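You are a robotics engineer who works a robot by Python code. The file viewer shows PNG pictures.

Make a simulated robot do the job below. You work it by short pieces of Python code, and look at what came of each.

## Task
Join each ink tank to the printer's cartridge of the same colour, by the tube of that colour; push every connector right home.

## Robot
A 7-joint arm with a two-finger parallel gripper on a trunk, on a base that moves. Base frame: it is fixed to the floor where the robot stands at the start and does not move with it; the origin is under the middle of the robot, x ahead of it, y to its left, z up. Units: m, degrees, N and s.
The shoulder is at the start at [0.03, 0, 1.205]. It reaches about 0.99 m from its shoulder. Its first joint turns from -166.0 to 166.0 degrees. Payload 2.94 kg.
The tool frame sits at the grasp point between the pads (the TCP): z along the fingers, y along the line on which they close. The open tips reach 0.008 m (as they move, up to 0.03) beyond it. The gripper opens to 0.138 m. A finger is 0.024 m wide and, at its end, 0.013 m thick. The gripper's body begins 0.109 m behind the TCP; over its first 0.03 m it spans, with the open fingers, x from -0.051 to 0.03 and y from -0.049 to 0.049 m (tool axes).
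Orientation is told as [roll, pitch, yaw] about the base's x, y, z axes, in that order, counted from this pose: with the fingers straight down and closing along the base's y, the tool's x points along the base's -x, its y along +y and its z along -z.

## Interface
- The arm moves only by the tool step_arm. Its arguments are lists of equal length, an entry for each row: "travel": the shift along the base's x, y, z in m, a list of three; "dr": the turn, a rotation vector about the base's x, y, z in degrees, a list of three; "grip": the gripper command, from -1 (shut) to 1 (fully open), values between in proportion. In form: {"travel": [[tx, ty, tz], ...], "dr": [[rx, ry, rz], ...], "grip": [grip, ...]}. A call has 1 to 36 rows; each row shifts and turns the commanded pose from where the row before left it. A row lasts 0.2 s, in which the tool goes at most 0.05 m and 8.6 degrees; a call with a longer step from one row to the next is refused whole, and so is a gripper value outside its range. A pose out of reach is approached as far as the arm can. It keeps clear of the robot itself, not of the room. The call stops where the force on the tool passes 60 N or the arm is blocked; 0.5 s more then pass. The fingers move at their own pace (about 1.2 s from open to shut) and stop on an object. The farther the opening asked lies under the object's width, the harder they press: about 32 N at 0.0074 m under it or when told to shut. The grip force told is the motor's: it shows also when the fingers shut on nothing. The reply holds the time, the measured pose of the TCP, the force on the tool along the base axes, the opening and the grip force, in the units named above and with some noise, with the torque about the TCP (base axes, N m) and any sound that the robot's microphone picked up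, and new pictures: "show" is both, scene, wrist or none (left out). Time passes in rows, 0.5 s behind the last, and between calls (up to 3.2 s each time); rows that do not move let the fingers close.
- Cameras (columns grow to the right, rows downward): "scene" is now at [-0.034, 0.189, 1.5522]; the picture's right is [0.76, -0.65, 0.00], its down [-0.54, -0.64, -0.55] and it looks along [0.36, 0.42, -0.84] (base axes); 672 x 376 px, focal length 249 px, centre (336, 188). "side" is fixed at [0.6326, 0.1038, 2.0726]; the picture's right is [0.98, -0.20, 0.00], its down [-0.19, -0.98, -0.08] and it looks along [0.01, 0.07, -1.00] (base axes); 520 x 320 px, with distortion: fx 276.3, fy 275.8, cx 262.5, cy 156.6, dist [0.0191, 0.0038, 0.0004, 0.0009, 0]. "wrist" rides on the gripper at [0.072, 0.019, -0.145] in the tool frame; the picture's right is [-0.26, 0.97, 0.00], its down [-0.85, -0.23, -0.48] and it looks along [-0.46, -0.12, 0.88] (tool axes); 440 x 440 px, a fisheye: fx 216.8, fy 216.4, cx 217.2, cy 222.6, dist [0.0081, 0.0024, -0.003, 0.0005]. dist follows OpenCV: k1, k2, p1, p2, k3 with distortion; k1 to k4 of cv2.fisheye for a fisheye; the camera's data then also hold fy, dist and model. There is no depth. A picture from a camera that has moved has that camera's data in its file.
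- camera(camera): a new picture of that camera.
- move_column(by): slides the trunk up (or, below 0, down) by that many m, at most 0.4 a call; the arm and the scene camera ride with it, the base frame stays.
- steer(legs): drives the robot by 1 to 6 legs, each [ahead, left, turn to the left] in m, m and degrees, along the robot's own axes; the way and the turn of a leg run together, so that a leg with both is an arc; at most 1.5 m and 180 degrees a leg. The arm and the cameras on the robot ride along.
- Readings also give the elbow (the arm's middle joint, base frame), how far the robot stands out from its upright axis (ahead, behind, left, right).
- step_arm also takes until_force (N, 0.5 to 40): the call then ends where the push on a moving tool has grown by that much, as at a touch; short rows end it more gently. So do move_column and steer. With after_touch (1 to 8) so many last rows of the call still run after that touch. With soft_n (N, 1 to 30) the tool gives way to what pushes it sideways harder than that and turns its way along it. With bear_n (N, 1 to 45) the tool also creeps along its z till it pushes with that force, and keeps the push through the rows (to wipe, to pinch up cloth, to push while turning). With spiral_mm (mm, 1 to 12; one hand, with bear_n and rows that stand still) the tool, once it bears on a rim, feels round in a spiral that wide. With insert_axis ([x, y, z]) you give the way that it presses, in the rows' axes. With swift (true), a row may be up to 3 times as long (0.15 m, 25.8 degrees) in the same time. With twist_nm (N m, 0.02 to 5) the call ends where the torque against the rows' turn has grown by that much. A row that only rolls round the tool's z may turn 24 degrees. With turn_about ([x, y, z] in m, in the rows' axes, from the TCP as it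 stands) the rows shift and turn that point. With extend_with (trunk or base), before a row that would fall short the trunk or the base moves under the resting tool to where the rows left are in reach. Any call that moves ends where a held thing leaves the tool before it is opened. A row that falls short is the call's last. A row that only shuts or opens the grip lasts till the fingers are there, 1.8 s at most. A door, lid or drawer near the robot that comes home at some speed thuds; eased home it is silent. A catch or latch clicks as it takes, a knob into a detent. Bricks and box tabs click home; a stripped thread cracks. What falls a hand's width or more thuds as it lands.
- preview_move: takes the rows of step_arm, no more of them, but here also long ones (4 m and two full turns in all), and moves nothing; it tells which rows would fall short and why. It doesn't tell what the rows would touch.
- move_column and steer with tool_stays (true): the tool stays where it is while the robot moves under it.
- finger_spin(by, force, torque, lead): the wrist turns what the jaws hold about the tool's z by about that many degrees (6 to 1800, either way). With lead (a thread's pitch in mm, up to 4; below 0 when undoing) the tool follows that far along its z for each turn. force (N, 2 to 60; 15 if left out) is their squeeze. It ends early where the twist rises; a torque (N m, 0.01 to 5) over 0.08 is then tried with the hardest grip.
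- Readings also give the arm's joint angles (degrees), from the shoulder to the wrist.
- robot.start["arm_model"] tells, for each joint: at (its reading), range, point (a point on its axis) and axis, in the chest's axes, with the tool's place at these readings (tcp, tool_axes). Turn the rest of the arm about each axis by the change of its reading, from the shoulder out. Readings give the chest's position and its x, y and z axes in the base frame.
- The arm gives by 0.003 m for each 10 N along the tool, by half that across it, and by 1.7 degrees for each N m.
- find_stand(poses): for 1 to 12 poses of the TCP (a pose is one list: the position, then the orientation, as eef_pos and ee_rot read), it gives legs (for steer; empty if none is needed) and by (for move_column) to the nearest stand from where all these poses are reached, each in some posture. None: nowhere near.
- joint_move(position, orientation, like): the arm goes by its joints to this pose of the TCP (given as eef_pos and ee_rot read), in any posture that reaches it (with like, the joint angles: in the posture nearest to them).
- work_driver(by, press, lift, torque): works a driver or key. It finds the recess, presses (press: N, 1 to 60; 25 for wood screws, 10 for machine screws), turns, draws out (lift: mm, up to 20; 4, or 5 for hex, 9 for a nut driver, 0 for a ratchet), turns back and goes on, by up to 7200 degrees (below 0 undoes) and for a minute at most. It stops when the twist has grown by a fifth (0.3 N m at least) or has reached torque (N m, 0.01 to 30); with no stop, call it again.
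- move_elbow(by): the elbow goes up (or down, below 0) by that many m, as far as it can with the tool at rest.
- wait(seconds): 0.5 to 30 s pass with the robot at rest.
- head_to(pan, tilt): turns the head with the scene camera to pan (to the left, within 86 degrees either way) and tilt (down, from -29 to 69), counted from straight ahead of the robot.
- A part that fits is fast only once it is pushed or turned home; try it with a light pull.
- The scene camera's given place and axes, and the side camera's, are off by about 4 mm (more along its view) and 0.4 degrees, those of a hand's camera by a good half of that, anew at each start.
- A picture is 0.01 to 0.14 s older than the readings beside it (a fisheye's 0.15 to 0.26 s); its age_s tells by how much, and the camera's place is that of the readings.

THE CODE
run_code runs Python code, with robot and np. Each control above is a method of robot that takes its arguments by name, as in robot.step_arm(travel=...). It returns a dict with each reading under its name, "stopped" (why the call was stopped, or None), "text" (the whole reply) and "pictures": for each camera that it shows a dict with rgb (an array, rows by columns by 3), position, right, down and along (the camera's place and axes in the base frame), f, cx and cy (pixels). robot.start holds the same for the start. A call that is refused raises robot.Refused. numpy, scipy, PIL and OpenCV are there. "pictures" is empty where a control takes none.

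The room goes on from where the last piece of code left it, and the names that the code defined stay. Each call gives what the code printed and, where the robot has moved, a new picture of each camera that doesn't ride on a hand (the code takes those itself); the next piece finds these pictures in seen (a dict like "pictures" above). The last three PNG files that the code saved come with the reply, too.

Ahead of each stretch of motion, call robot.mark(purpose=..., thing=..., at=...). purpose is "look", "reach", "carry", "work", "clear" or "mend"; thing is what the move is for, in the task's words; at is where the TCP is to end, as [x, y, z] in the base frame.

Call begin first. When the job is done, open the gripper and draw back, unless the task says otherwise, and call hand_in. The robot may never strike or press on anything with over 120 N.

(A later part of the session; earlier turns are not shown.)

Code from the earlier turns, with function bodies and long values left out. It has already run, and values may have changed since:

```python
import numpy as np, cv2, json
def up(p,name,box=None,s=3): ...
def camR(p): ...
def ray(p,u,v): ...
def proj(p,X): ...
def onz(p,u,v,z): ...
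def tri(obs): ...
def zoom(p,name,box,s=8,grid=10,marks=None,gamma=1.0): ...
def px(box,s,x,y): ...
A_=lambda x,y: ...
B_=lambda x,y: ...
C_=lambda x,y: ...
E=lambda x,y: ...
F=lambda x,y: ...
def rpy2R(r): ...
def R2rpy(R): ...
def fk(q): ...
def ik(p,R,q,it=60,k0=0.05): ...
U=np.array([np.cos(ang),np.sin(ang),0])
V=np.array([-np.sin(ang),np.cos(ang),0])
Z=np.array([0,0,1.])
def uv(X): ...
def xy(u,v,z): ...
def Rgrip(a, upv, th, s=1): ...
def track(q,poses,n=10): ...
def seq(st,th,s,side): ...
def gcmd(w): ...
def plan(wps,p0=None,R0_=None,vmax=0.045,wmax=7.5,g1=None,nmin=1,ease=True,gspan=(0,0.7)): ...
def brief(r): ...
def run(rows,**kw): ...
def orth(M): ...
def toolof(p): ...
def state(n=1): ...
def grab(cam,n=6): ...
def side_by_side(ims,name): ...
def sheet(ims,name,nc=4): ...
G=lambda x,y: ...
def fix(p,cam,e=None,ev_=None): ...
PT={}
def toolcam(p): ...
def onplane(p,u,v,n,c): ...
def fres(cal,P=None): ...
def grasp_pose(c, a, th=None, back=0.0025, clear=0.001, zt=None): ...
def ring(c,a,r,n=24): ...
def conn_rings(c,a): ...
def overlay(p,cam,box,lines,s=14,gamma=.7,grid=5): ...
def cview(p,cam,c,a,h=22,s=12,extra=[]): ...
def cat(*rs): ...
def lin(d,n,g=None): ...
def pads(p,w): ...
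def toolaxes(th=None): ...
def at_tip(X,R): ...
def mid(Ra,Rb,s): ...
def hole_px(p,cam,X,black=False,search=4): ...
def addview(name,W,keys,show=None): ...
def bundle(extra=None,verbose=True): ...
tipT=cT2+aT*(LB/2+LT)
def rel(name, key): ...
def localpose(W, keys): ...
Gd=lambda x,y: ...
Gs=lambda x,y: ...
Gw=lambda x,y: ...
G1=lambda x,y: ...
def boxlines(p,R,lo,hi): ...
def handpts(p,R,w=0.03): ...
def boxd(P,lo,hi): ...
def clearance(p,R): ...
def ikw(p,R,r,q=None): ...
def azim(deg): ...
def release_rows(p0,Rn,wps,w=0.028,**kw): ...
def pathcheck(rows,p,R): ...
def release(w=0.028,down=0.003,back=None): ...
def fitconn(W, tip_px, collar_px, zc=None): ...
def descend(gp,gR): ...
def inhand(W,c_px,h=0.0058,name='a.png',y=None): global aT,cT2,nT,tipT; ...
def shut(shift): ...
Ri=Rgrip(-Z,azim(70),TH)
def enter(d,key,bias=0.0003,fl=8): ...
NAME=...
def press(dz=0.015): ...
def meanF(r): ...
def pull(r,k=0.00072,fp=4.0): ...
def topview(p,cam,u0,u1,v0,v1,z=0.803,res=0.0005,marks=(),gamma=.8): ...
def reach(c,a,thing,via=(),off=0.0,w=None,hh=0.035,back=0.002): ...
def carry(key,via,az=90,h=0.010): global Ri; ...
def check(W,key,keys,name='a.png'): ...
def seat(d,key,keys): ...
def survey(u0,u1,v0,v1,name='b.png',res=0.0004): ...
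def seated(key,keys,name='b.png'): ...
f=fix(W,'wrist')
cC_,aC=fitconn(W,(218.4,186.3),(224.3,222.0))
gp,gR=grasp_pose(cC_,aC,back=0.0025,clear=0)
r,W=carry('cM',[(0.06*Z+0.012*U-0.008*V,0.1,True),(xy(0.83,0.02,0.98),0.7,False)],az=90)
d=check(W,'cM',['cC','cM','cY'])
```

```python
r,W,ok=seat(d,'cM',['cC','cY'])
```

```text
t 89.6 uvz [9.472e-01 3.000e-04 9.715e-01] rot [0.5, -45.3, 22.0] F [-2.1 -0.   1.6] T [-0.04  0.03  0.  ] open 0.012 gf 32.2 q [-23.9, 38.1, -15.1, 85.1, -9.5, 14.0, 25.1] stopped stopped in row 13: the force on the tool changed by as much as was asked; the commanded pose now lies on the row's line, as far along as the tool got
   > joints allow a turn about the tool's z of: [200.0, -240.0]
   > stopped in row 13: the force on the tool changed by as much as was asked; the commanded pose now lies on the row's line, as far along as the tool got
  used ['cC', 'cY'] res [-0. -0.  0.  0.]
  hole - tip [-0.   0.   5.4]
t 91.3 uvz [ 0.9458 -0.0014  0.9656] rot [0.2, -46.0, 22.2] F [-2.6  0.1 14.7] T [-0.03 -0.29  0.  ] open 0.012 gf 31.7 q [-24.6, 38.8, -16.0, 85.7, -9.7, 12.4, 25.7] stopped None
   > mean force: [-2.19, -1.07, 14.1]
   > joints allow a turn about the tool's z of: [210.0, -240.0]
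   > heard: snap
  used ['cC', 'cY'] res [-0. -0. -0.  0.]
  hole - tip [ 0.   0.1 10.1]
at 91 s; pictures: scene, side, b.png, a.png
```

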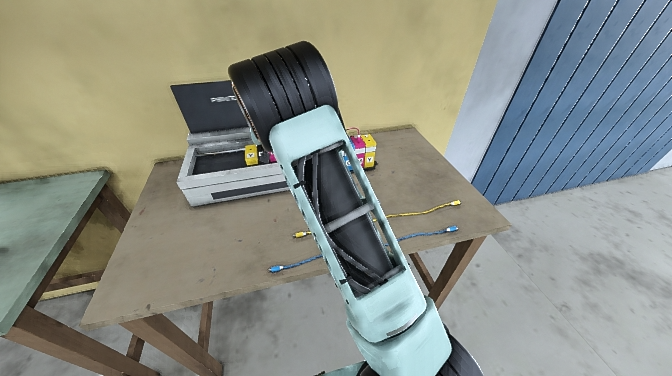

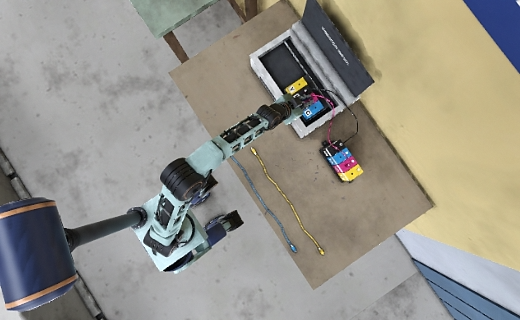

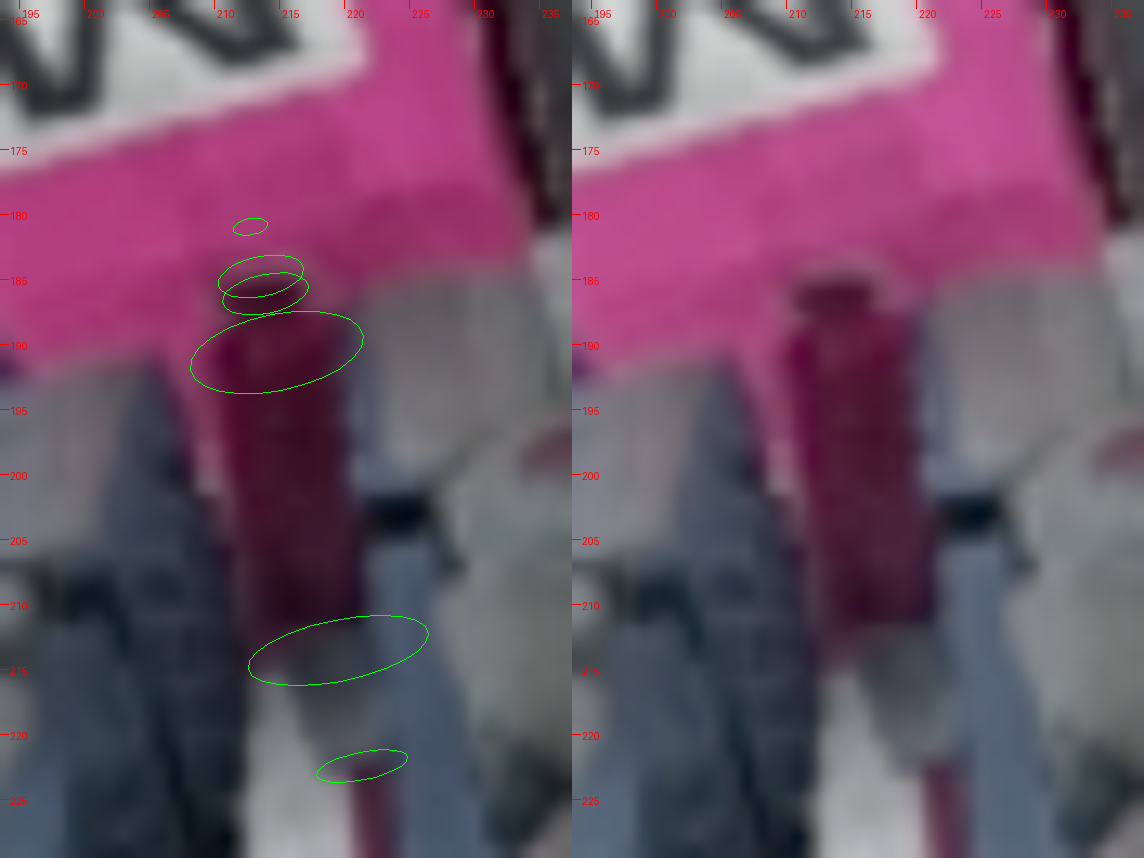

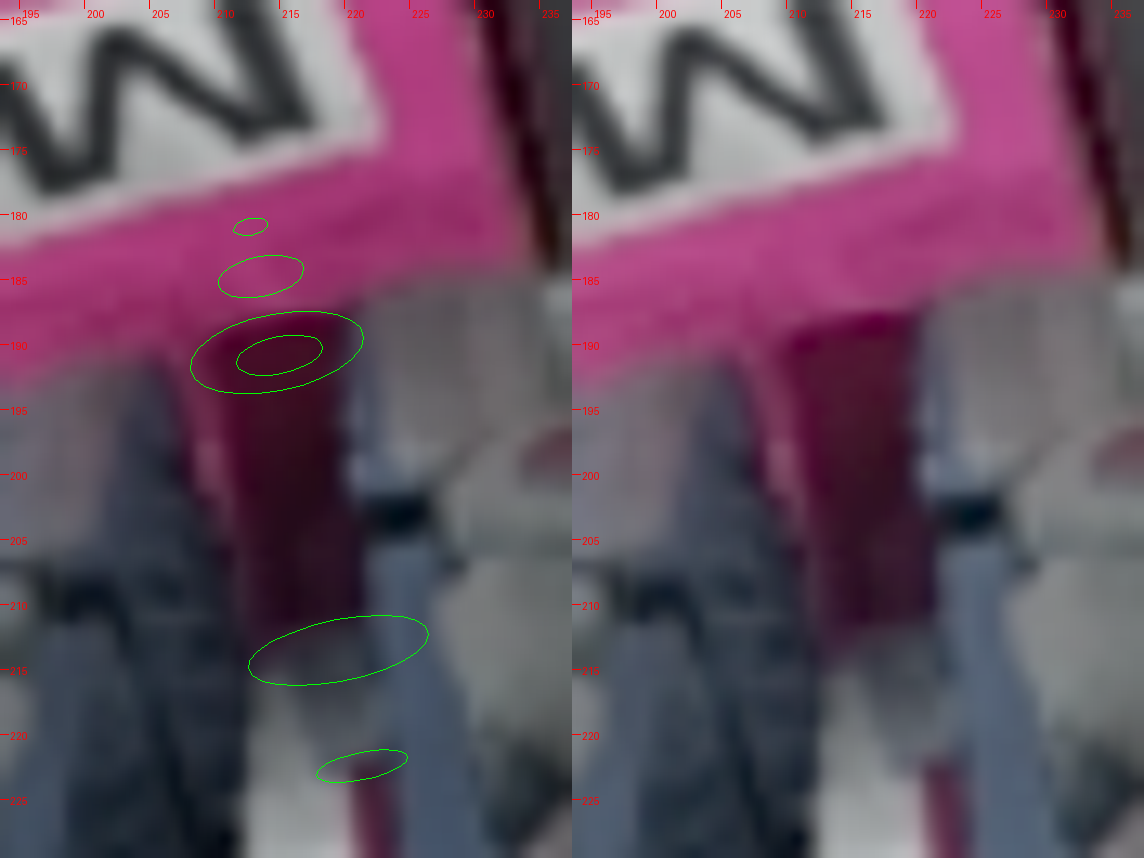

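```python
r,W=pull(r,k=0.00078); d=check(W,'cM',['cC','cY'])
if meanF(r)[2]<-2 and d[2]>0.009:
    r=release(w=0.023)
    Wd=seated('cM',['cC','cY'],'a.png'); up(Wd,'b.png',(0,80,300,320),4)
    Dd=grab('side',8); Sd=grab('scene',8); sheet([zoom(Dd,None,(290,75,375,185),8,gamma=.8),zoom(Sd,None,(300,100,385,185),8,gamma=.8)],'c.png')
```

```text
t 92.6 uvz [ 9.460e-01 -6.000e-04  9.664e-01] rot [-0.1, -44.5, 22.3] F [-0.1  0.3 -3. ] T [0.01 0.04 0.01] open 0.012 gf 31.7 q [-23.8, 38.6, -14.9, 84.5, -9.5, 14.9, 24.8] stopped None
   > mean force: [0.67, 0.56, -2.71]
   > joints allow a turn about the tool's z of: [200.0, -240.0]
  used ['cC', 'cY'] res [ 0.  0.  0. -0.]
  hole - tip [ 0.3  0.1 10.1]
t 94.3 uvz [ 0.9011 -0.      0.9968] rot [-0.1, -44.8, 22.5] F [-0.6  0.1  0.6] T [0. 0. 0.] open 0.0228 gf 0.1 q [-29.0, 30.3, -19.0, 94.0, -11.0, 13.8, 26.8] stopped None
   > joints allow a turn about the tool's z of: [210.0, -240.0]
  used ['cC', 'cY'] res [ 0.1  0.  -0.   0. ]
at 94 s; pictures: scene, side, a.png, b.png, c.png
```

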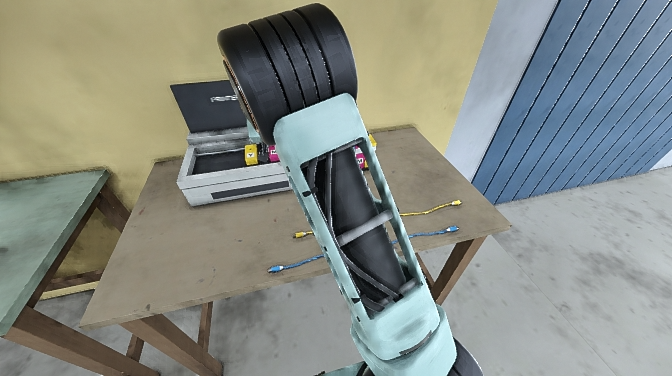

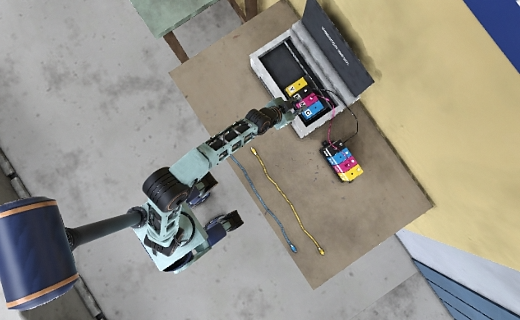

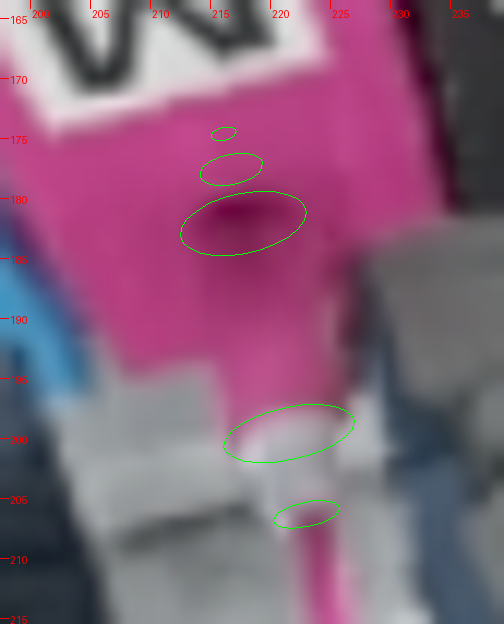

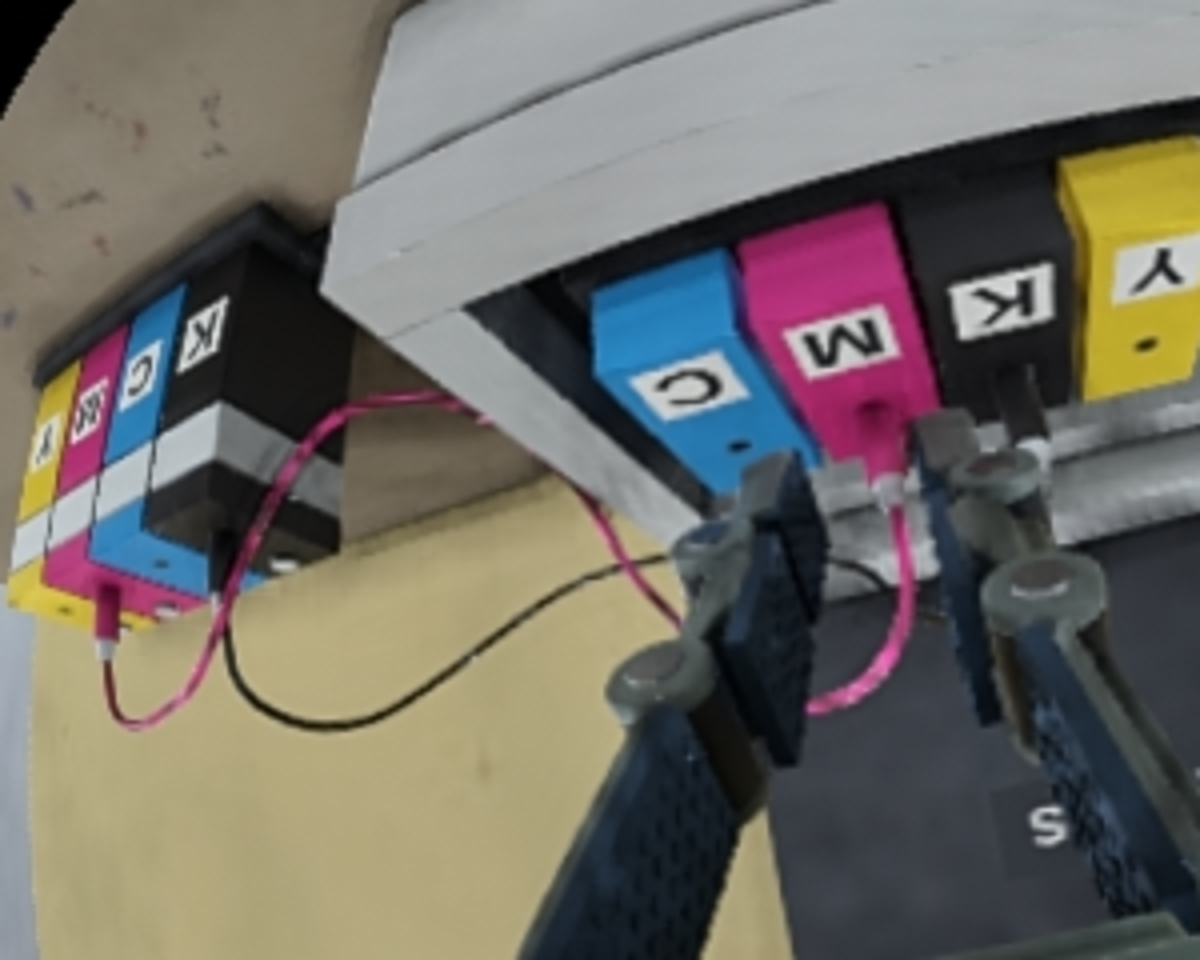

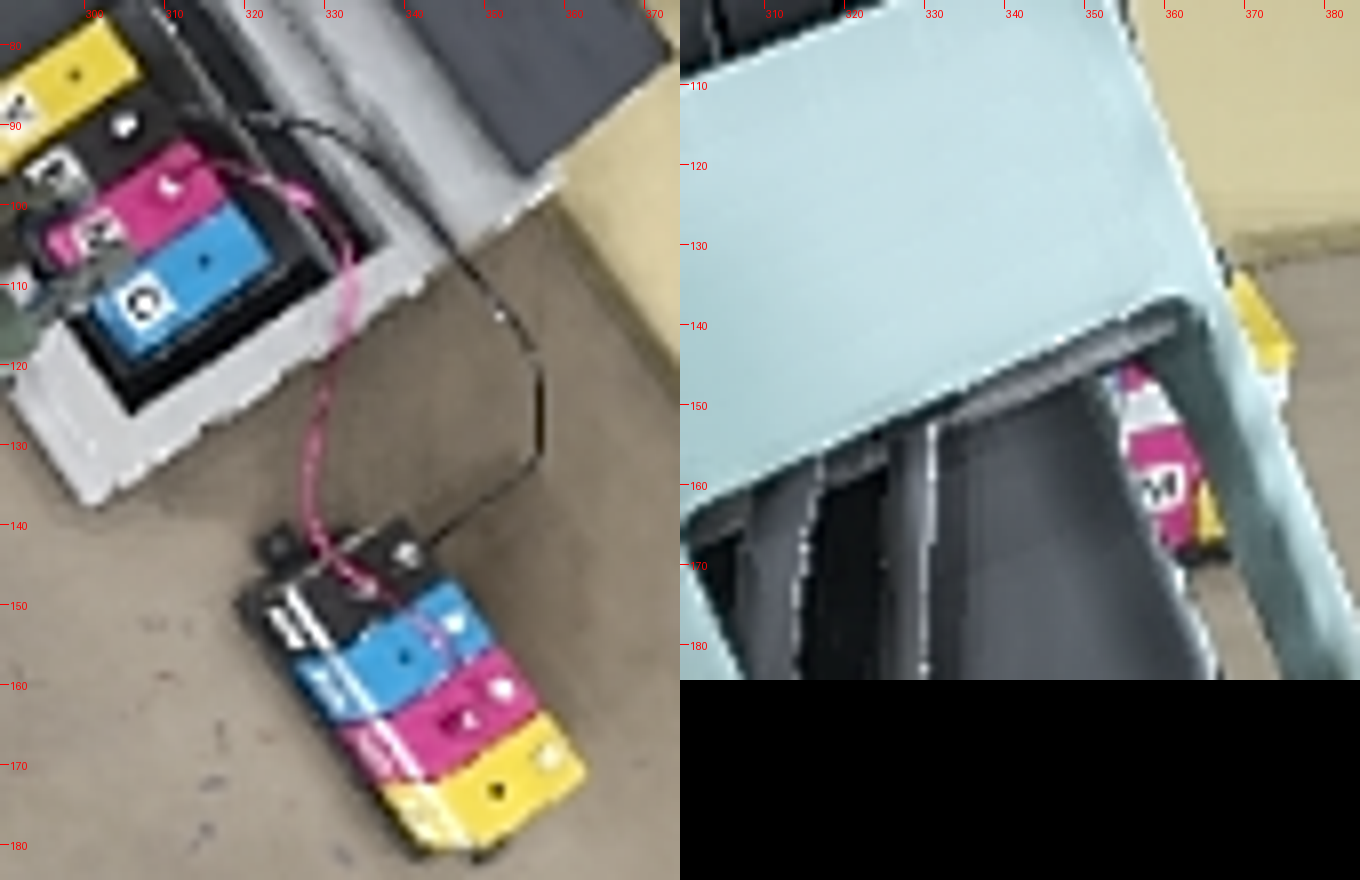

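```python
def curve3d(camA,ptsA,camB,ptsB):
    B=np.array(ptsB,float); t=np.linspace(0,len(B)-1,300); B=np.stack([np.interp(t,range(len(B)),B[:,i]) for i in (0,1)],1)
    for a in ptsA:
        res=[tri([(camA,*a),(camB,*b)]) for b in B]; e=np.array([x[1][0] for x in res])
        loc=[i for i in range(len(e)) if (i==0 or e[i]<e[i-1]) and (i==len(e)-1 or e[i]<e[i+1]) and e[i]<0.002]
        print(np.round(a,1),[uv(res[i][0]).round(3).tolist() for i in loc])
A=[px((290,75),8,*p) for p in ((462,705),(448,670),(437,640),(405,605),(375,590),(345,572),(320,545),(308,490),(320,410))]
B=[px((0,80),4,*p) for p in ((106,660),(110,700),(130,725),(160,715),(190,690),(215,640),(240,570),(265,515),(300,455),(340,415),(400,400),(450,402))]
curve3d(fix(Dd,'side'),A,fix(Wd,'wrist'),B)
```

```text
[347.2 162.6] [[0.939, -0.3, 0.97]]
[345.5 158.2] [[0.94, -0.28, 0.981]]
[344.1 154.5] [[0.945, -0.265, 0.977]]
[340.1 150.1] [[0.946, -0.243, 0.965]]
[336.4 148.2] [[0.938, -0.228, 0.966]]
[332.6 146. ] [[0.933, -0.213, 0.955]]
[329.5 142.6] [[0.943, -0.197, 0.909]]
[328.  135.8] [[0.964, -0.169, 0.879]]
[329.5 125.8] []
at 94 s; pictures: none, as the robot has not moved
```

```python
TH=48; cC_=PT['CR'].copy(); aC=-V
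r,W=reach(cC_,aC,'cyan tube, tank-end connector',via=[(xy(0.76,-0.15,0.985),0.4)],w=0.028)
```

```text
19 {'printer': 0.07, 'cart': 0.06, 'tank': 0.133, 'tkconn': 0.141, 'lid': 0.19} {'printer': np.float64(0.312), 'cart': np.float64(0.365), 'tank': np.float64(0.294), 'tkconn': np.float64(0.323), 'lid': np.float64(0.507)} every row is in reach
t 98.4 uvz [ 0.5598 -0.4721  0.8615] rot [0.0, 48.0, 112.9] F [-0.3  1.  -0.9] T [-0.01  0.   -0.01] open 0.0276 gf 0.1 q [-0.6, 31.4, -24.9, 128.1, -82.0, 32.5, -33.3] stopped None
   > joints allow a turn about the tool's z of: [340.0, -140.0]
at 98 s; pictures: scene, side, c.png, a.png
```

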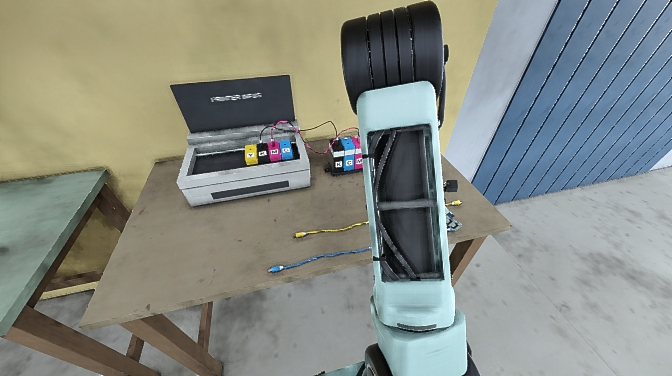

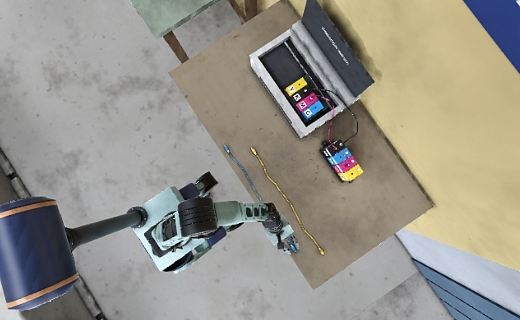

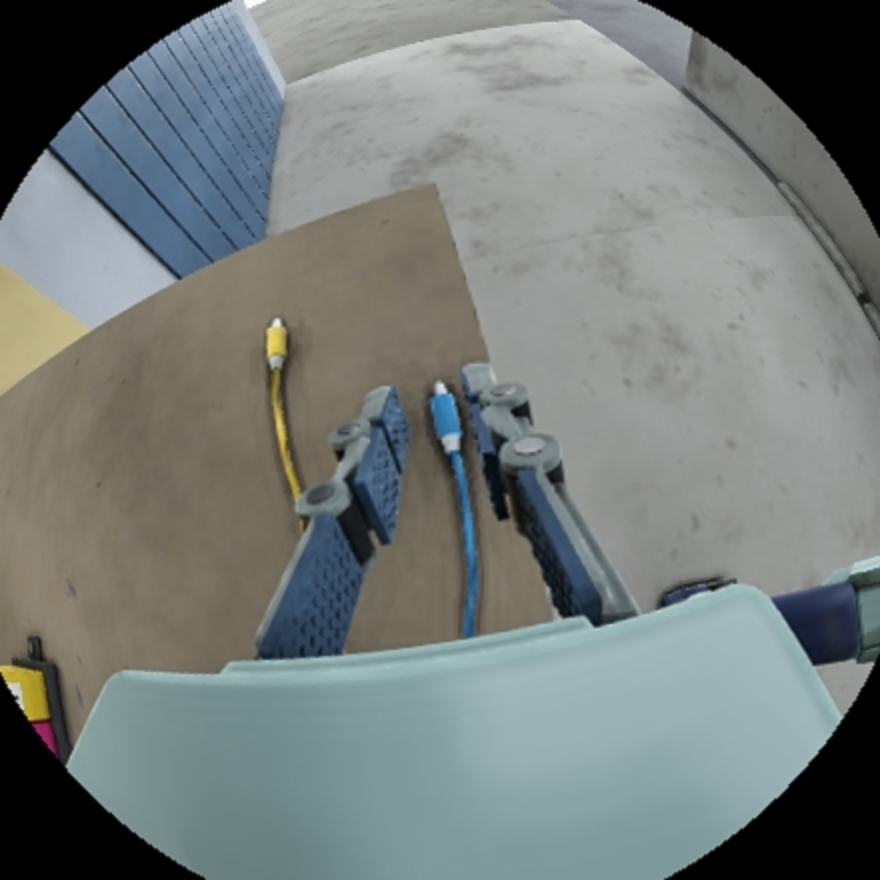

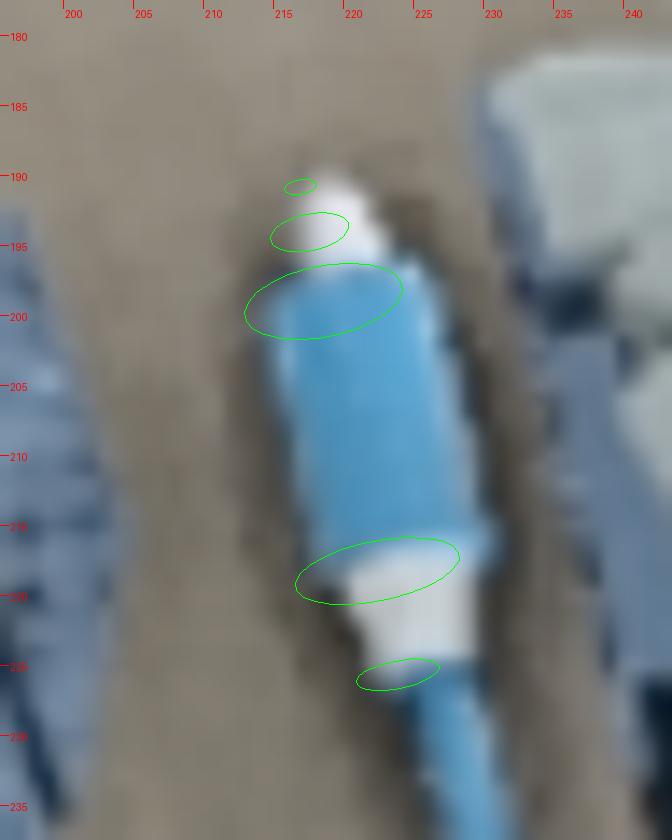

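```python
f=fix(W,'wrist')
cC_,aC=fitconn(W,(219.0,190.6),(226.3,225.6))
cview(W,f,cC_,aC,h=30,s=14).save('b.png')
gp,gR=grasp_pose(cC_,aC,back=0.0025,clear=0)
r,W=descend(gp,gR)
inhand(W,proj(fix(W,'wrist'),cC_))
```

```text
length 0.0401 azim -179.8 centre [ 0.56   -0.5017  0.8062]
t 101.0 uvz [ 0.5581 -0.4791  0.829 ] rot [0.1, 48.1, 112.7] F [0.6 0.3 0.1] T [ 0.03 -0.05  0.02] open 0.0276 gf 0.3 q [-0.1, 37.5, -25.4, 127.2, -88.2, 29.9, -24.6] stopped stopped in row 11: the force on the tool changed by as much as was asked; the commanded pose now lies on the row's line, as far along as the tool got
   > joints allow a turn about the tool's z of: [340.0, -140.0]
   > stopped in row 11: the force on the tool changed by as much as was asked; the commanded pose now lies on the row's line, as far along as the tool got
tcp [ 0.5607 -0.4803  0.829 ] aim [ 0.5599 -0.4799  0.8293]
centre [-0.0028  0.0007  0.0316] face beyond c2 (mm) 2.3
at 101 s; pictures: scene, side, b.png, a.png
```

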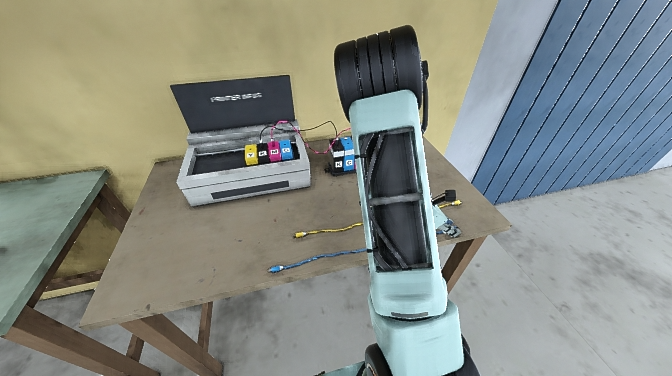

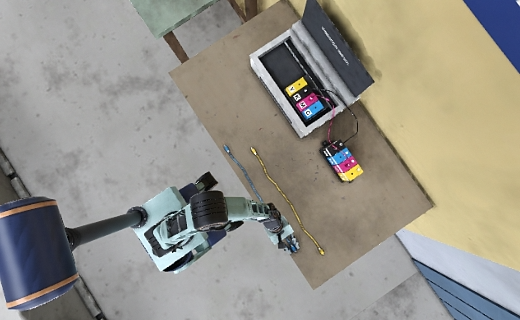

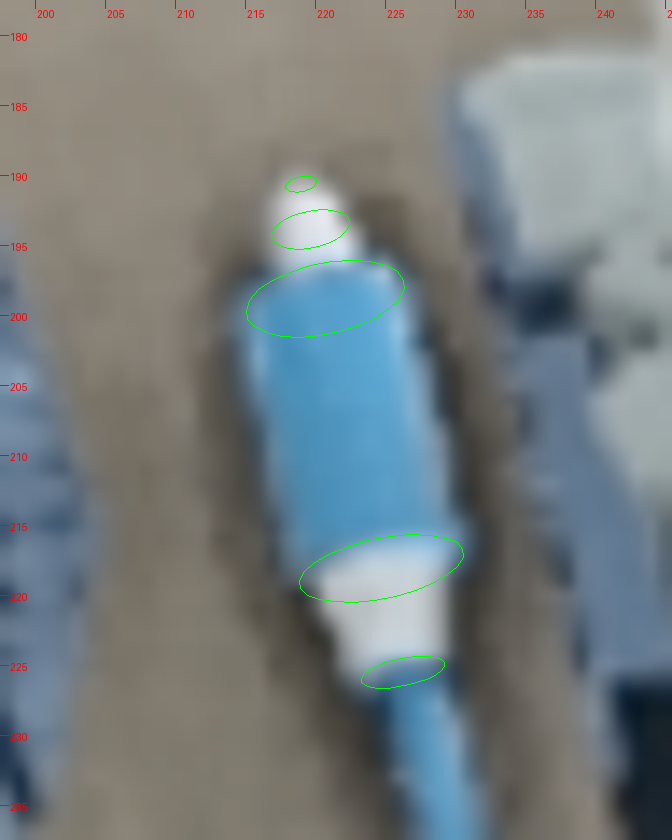

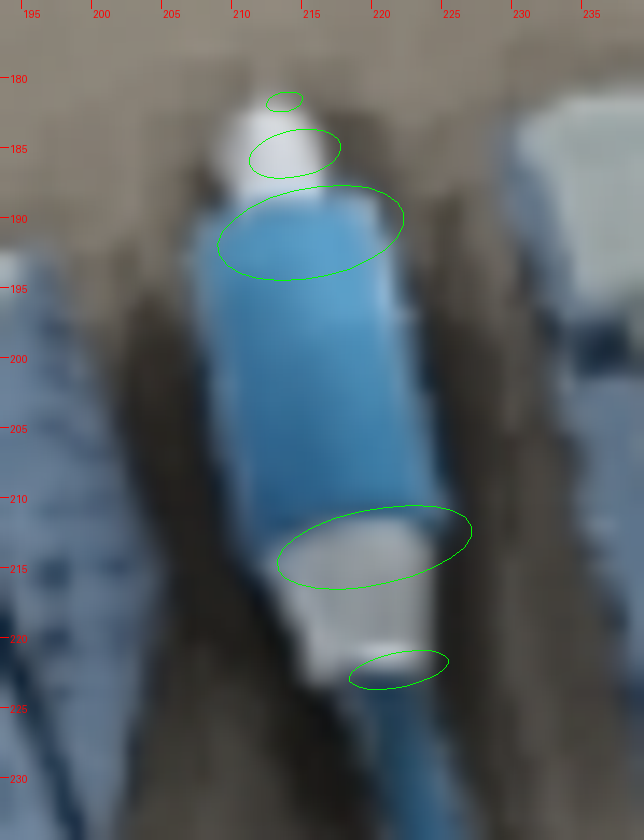

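```python
r,W=shut(np.zeros(3))
inhand(W,(217.3,202.4),y=0.0001)
```

```text
t 101.8 uvz [ 0.5581 -0.4791  0.8289] rot [0.2, 47.9, 112.8] F [ 0.1  0.2 -0.7] T [-0.03  0.04 -0.01] open 0.0121 gf 32.2 q [-0.1, 37.5, -25.4, 127.2, -88.2, 29.9, -24.6] stopped None
   > mean force: [0.29, -0.04, 0.35]
   > joints allow a turn about the tool's z of: [340.0, -140.0]
centre [-0.0028  0.0001  0.0315] face beyond c2 (mm) 2.2
at 102 s; pictures: scene, side, a.png
```

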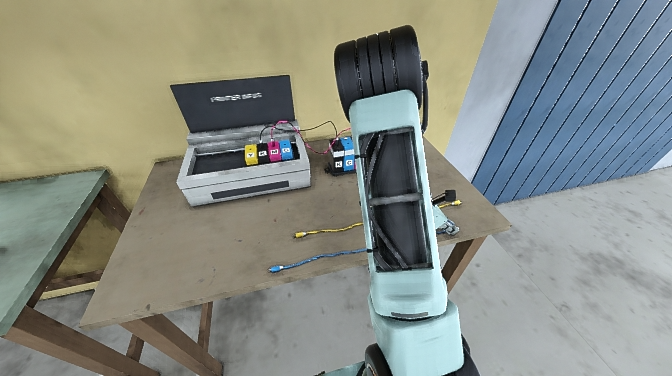

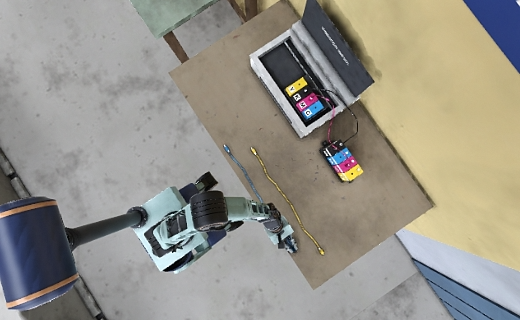

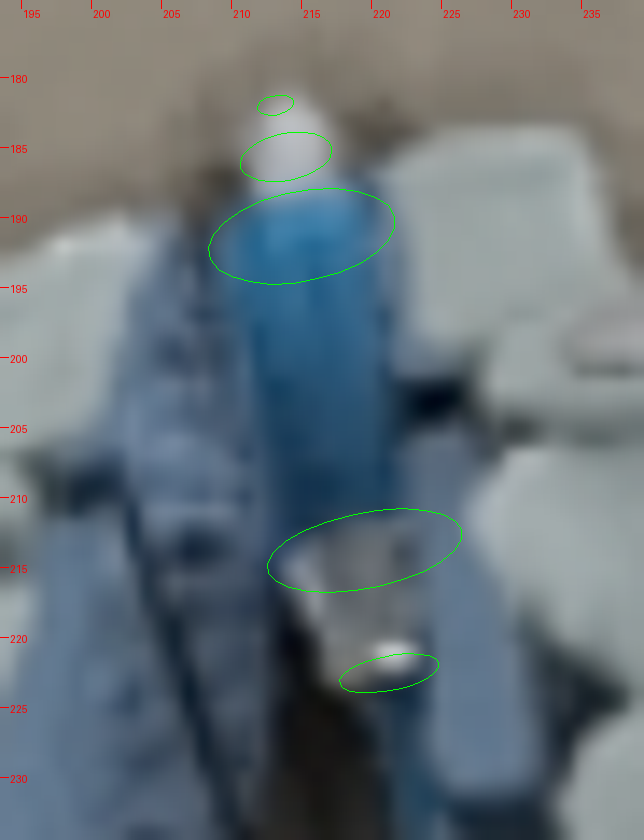

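```python
inhand(W,(217.6,202.4),y=0.0003)
def carry2(key,via,az=90):
    global Ri
    Ri=Rgrip(-Z,azim(az),TH); p0,Rn=state(); t0=p0+Rn@tipT
    wps=[at_tip(t0+p if rel_ else p,mid(Rn,Ri,s)) for p,s,rel_ in via]
    rows=plan(wps,vmax=0.032,wmax=7); pc=pathcheck(rows,p0,Rn)
    pv=robot.preview_move(**rows)['text']; print(len(rows['grip']),pc,pv)
    assert 'every row' in pv and min(pc['printer'],pc['cart'],pc['tank'],pc['lid'])>0.008
    robot.mark(purpose='carry',thing=NAME[key].split()[1]+' tube connector to '+NAME[key],at=wps[-1][0].round(4).tolist())
    r=run(rows); W=grab('wrist',8); up(W,'b.png',None,2.2); return r,W
r,W=carry2('tC',[(0.06*Z-0.005*V,0.06,True),(xy(0.60,-0.525,0.965),0.25,False),(xy(0.735,-0.45,1.0),0.65,False),(xy(0.84,-0.32,1.005),0.95,False),(PT['tC']-0.04*U+0.025*Z,1,False),(PT['tC']+0.008*Z,1,False)])
d=check(W,'tC',['tC','tY','cC'])
```

```text
centre [-0.0029  0.0003  0.0315] face beyond c2 (mm) 2.1
25 {'printer': 0.127, 'cart': 0.17, 'tank': 0.039, 'tkconn': 0.009, 'lid': 0.204} every row is in reach
t 107.3 uvz [ 0.9177 -0.2687  0.9716] rot [0.1, -41.9, 22.3] F [ 0.3 -0.4 -0.2] T [ 0.02 -0.01  0.01] open 0.0121 gf 32.2 q [14.0, 33.8, -0.6, 89.1, 30.8, 18.4, -39.5] stopped None
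   > joints allow a turn about the tool's z of: [240.0, -200.0]
  used ['tC', 'tY', 'cC'] res [-0.1 -0.   0.   0.   0.  -0. ]
  hole - tip [ 1.1 -1.5 -6.6]
at 107 s; pictures: scene, side, b.png, a.png
```

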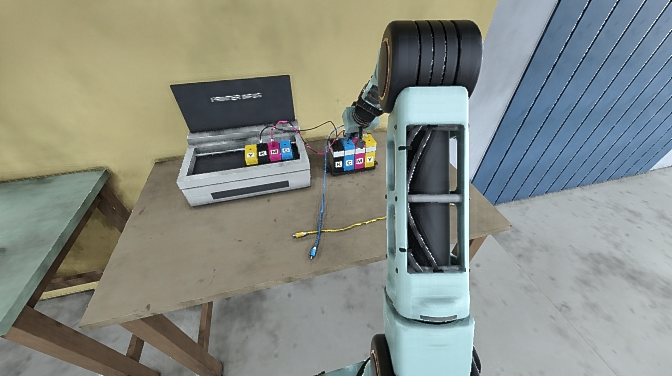

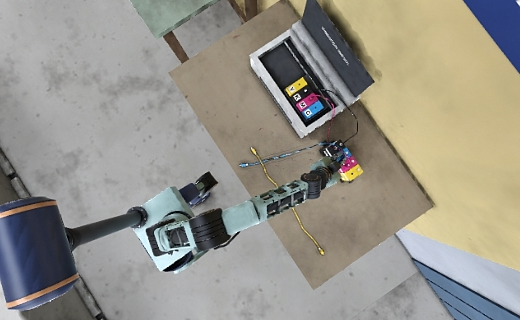

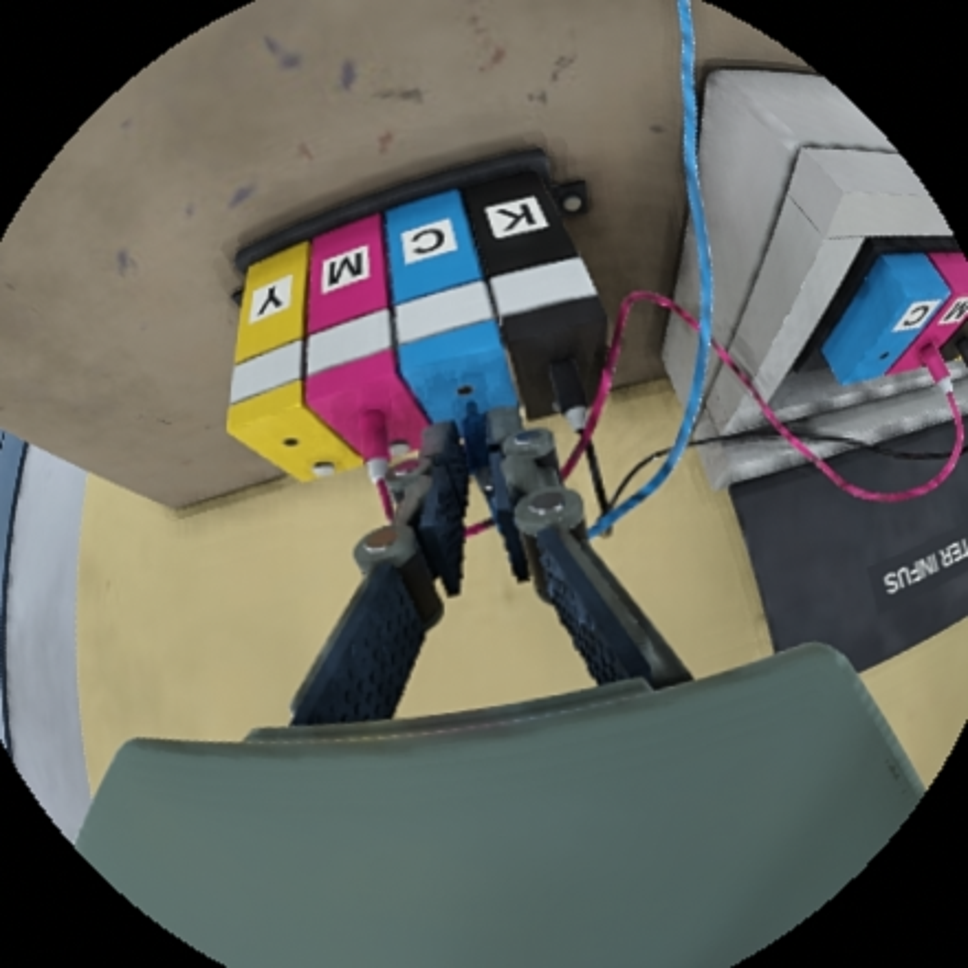

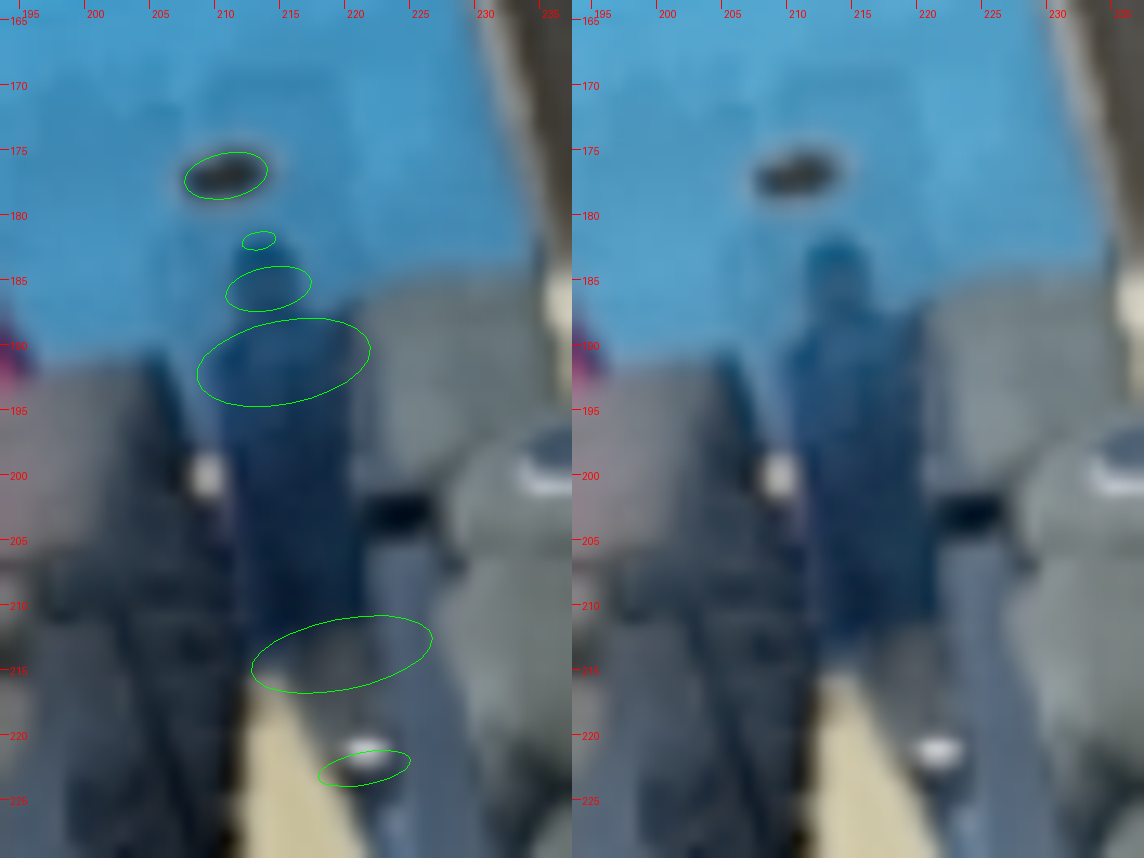

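```python
d=d-0.0002*V
r,W,ok=seat(d,'tC',['tY','cC'])
```

```text
t 110.4 uvz [ 0.92   -0.2699  0.9582] rot [0.0, -42.4, 22.3] F [0.6 0.9 1.4] T [-0.01 -0.06  0.03] open 0.0121 gf 31.5 q [15.5, 34.8, 1.3, 89.9, 31.5, 16.2, -41.0] stopped stopped in row 12: the force on the tool changed by as much as was asked; the commanded pose now lies on the row's line, as far along as the tool got
   > joints allow a turn about the tool's z of: [240.0, -210.0]
   > stopped in row 12: the force on the tool changed by as much as was asked; the commanded pose now lies on the row's line, as far along as the tool got
  used ['tY', 'cC'] res [-0. -0.  0.  0.]
  hole - tip [-0.2  0.2  4.6]
t 112.1 uvz [ 0.9191 -0.2691  0.9538] rot [0.0, -43.2, 22.4] F [-4.9  0.8 16.6] T [ 0.01 -0.25  0.02] open 0.0121 gf 32.1 q [17.3, 35.4, 3.7, 90.6, 32.2, 14.2, -42.8] stopped None
   > mean force: [-4.72, -0.26, 16.86]
   > joints allow a turn about the tool's z of: [240.0, -210.0]
   > heard: snap
  used ['tY', 'cC'] res [ 0. -0. -0. -0.]
  hole - tip [-0.3  0.1  9.1]
at 112 s; pictures: scene, side, b.png, a.png
```

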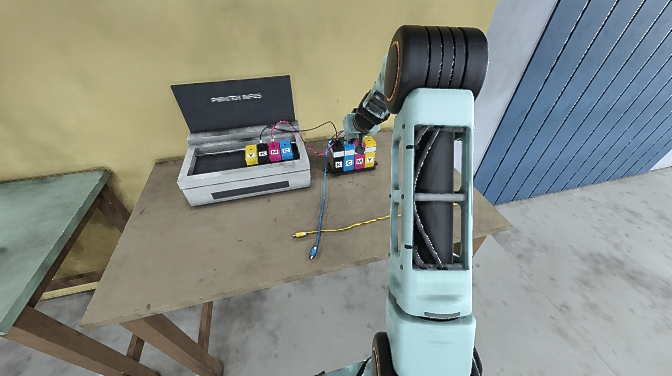

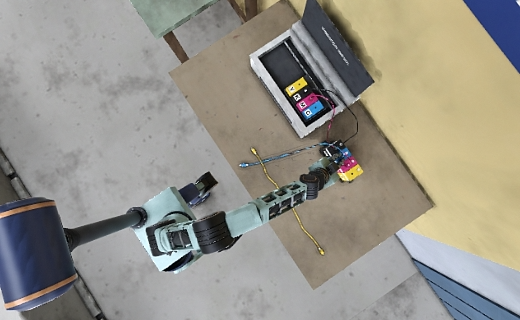

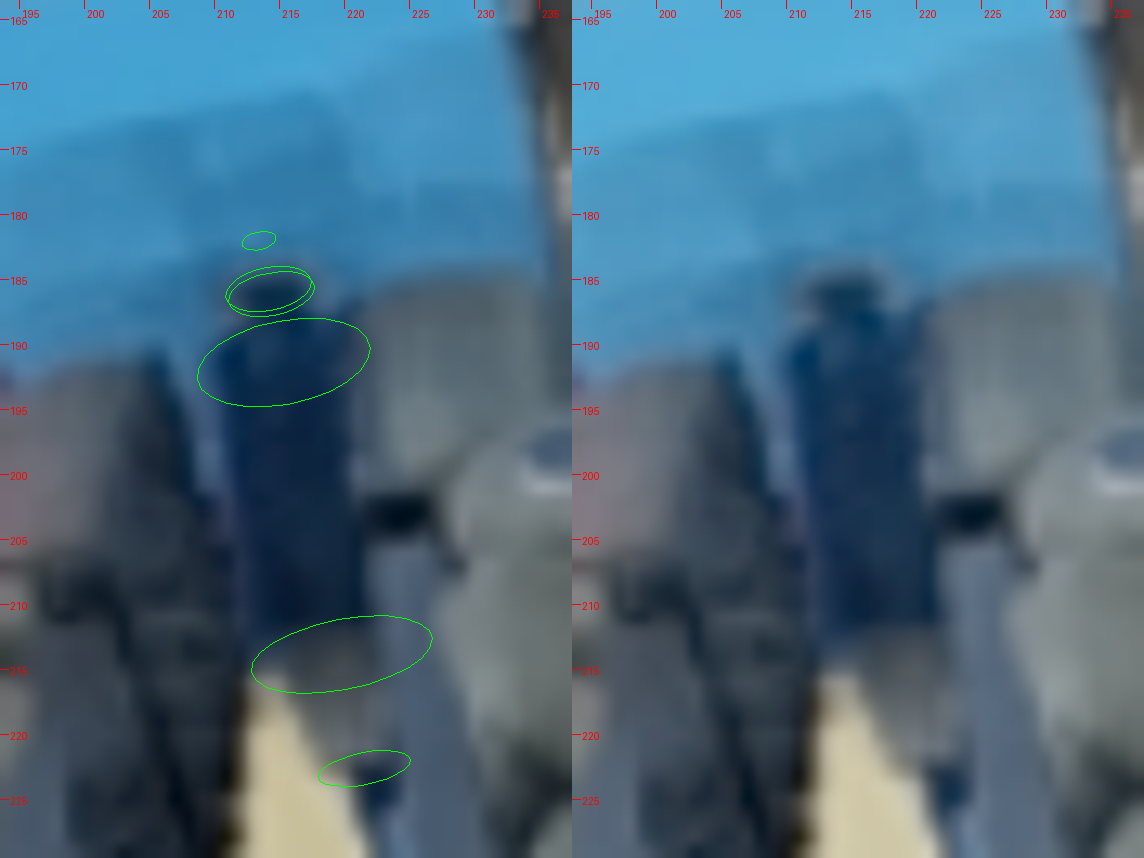

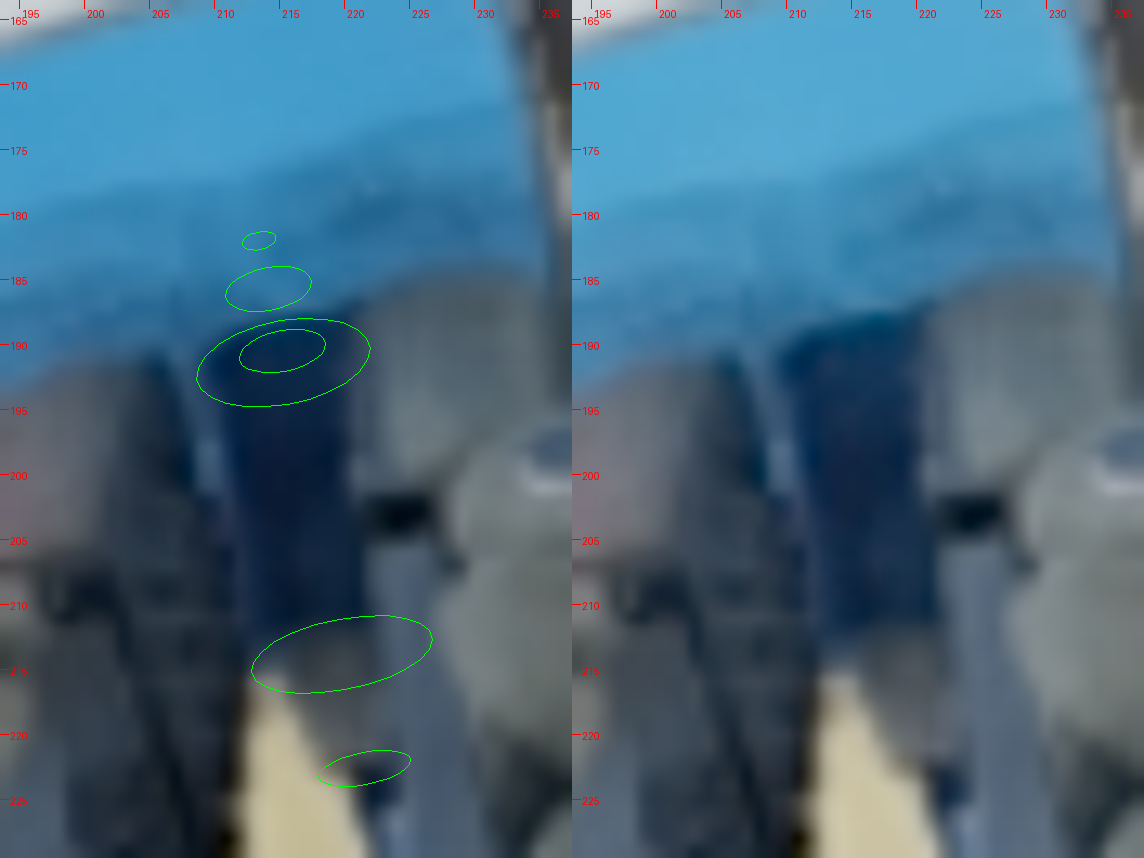

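```python
r,W=pull(r,k=0.00078); d=check(W,'tC',['tY','cC'])
S,D=survey(.52,.80,-.20,.04)
zoom(S,'c.png',(275,105,395,270),7,gamma=.8)
```

```text
t 113.6 uvz [ 0.9188 -0.2705  0.9538] rot [0.3, -41.3, 22.3] F [-1.8  0.7 -8.8] T [-0.    0.23  0.  ] open 0.0121 gf 32.1 q [15.1, 35.2, 0.6, 89.2, 30.9, 17.6, -40.1] stopped None
   > mean force: [-1.82, -0.13, -6.47]
   > joints allow a turn about the tool's z of: [240.0, -210.0]
  used ['tY', 'cC'] res [-0. -0. -0.  0.]
  hole - tip [ 0.6 -0.2  8.8]
at 114 s; pictures: scene, side, a.png, b.png, c.png
```

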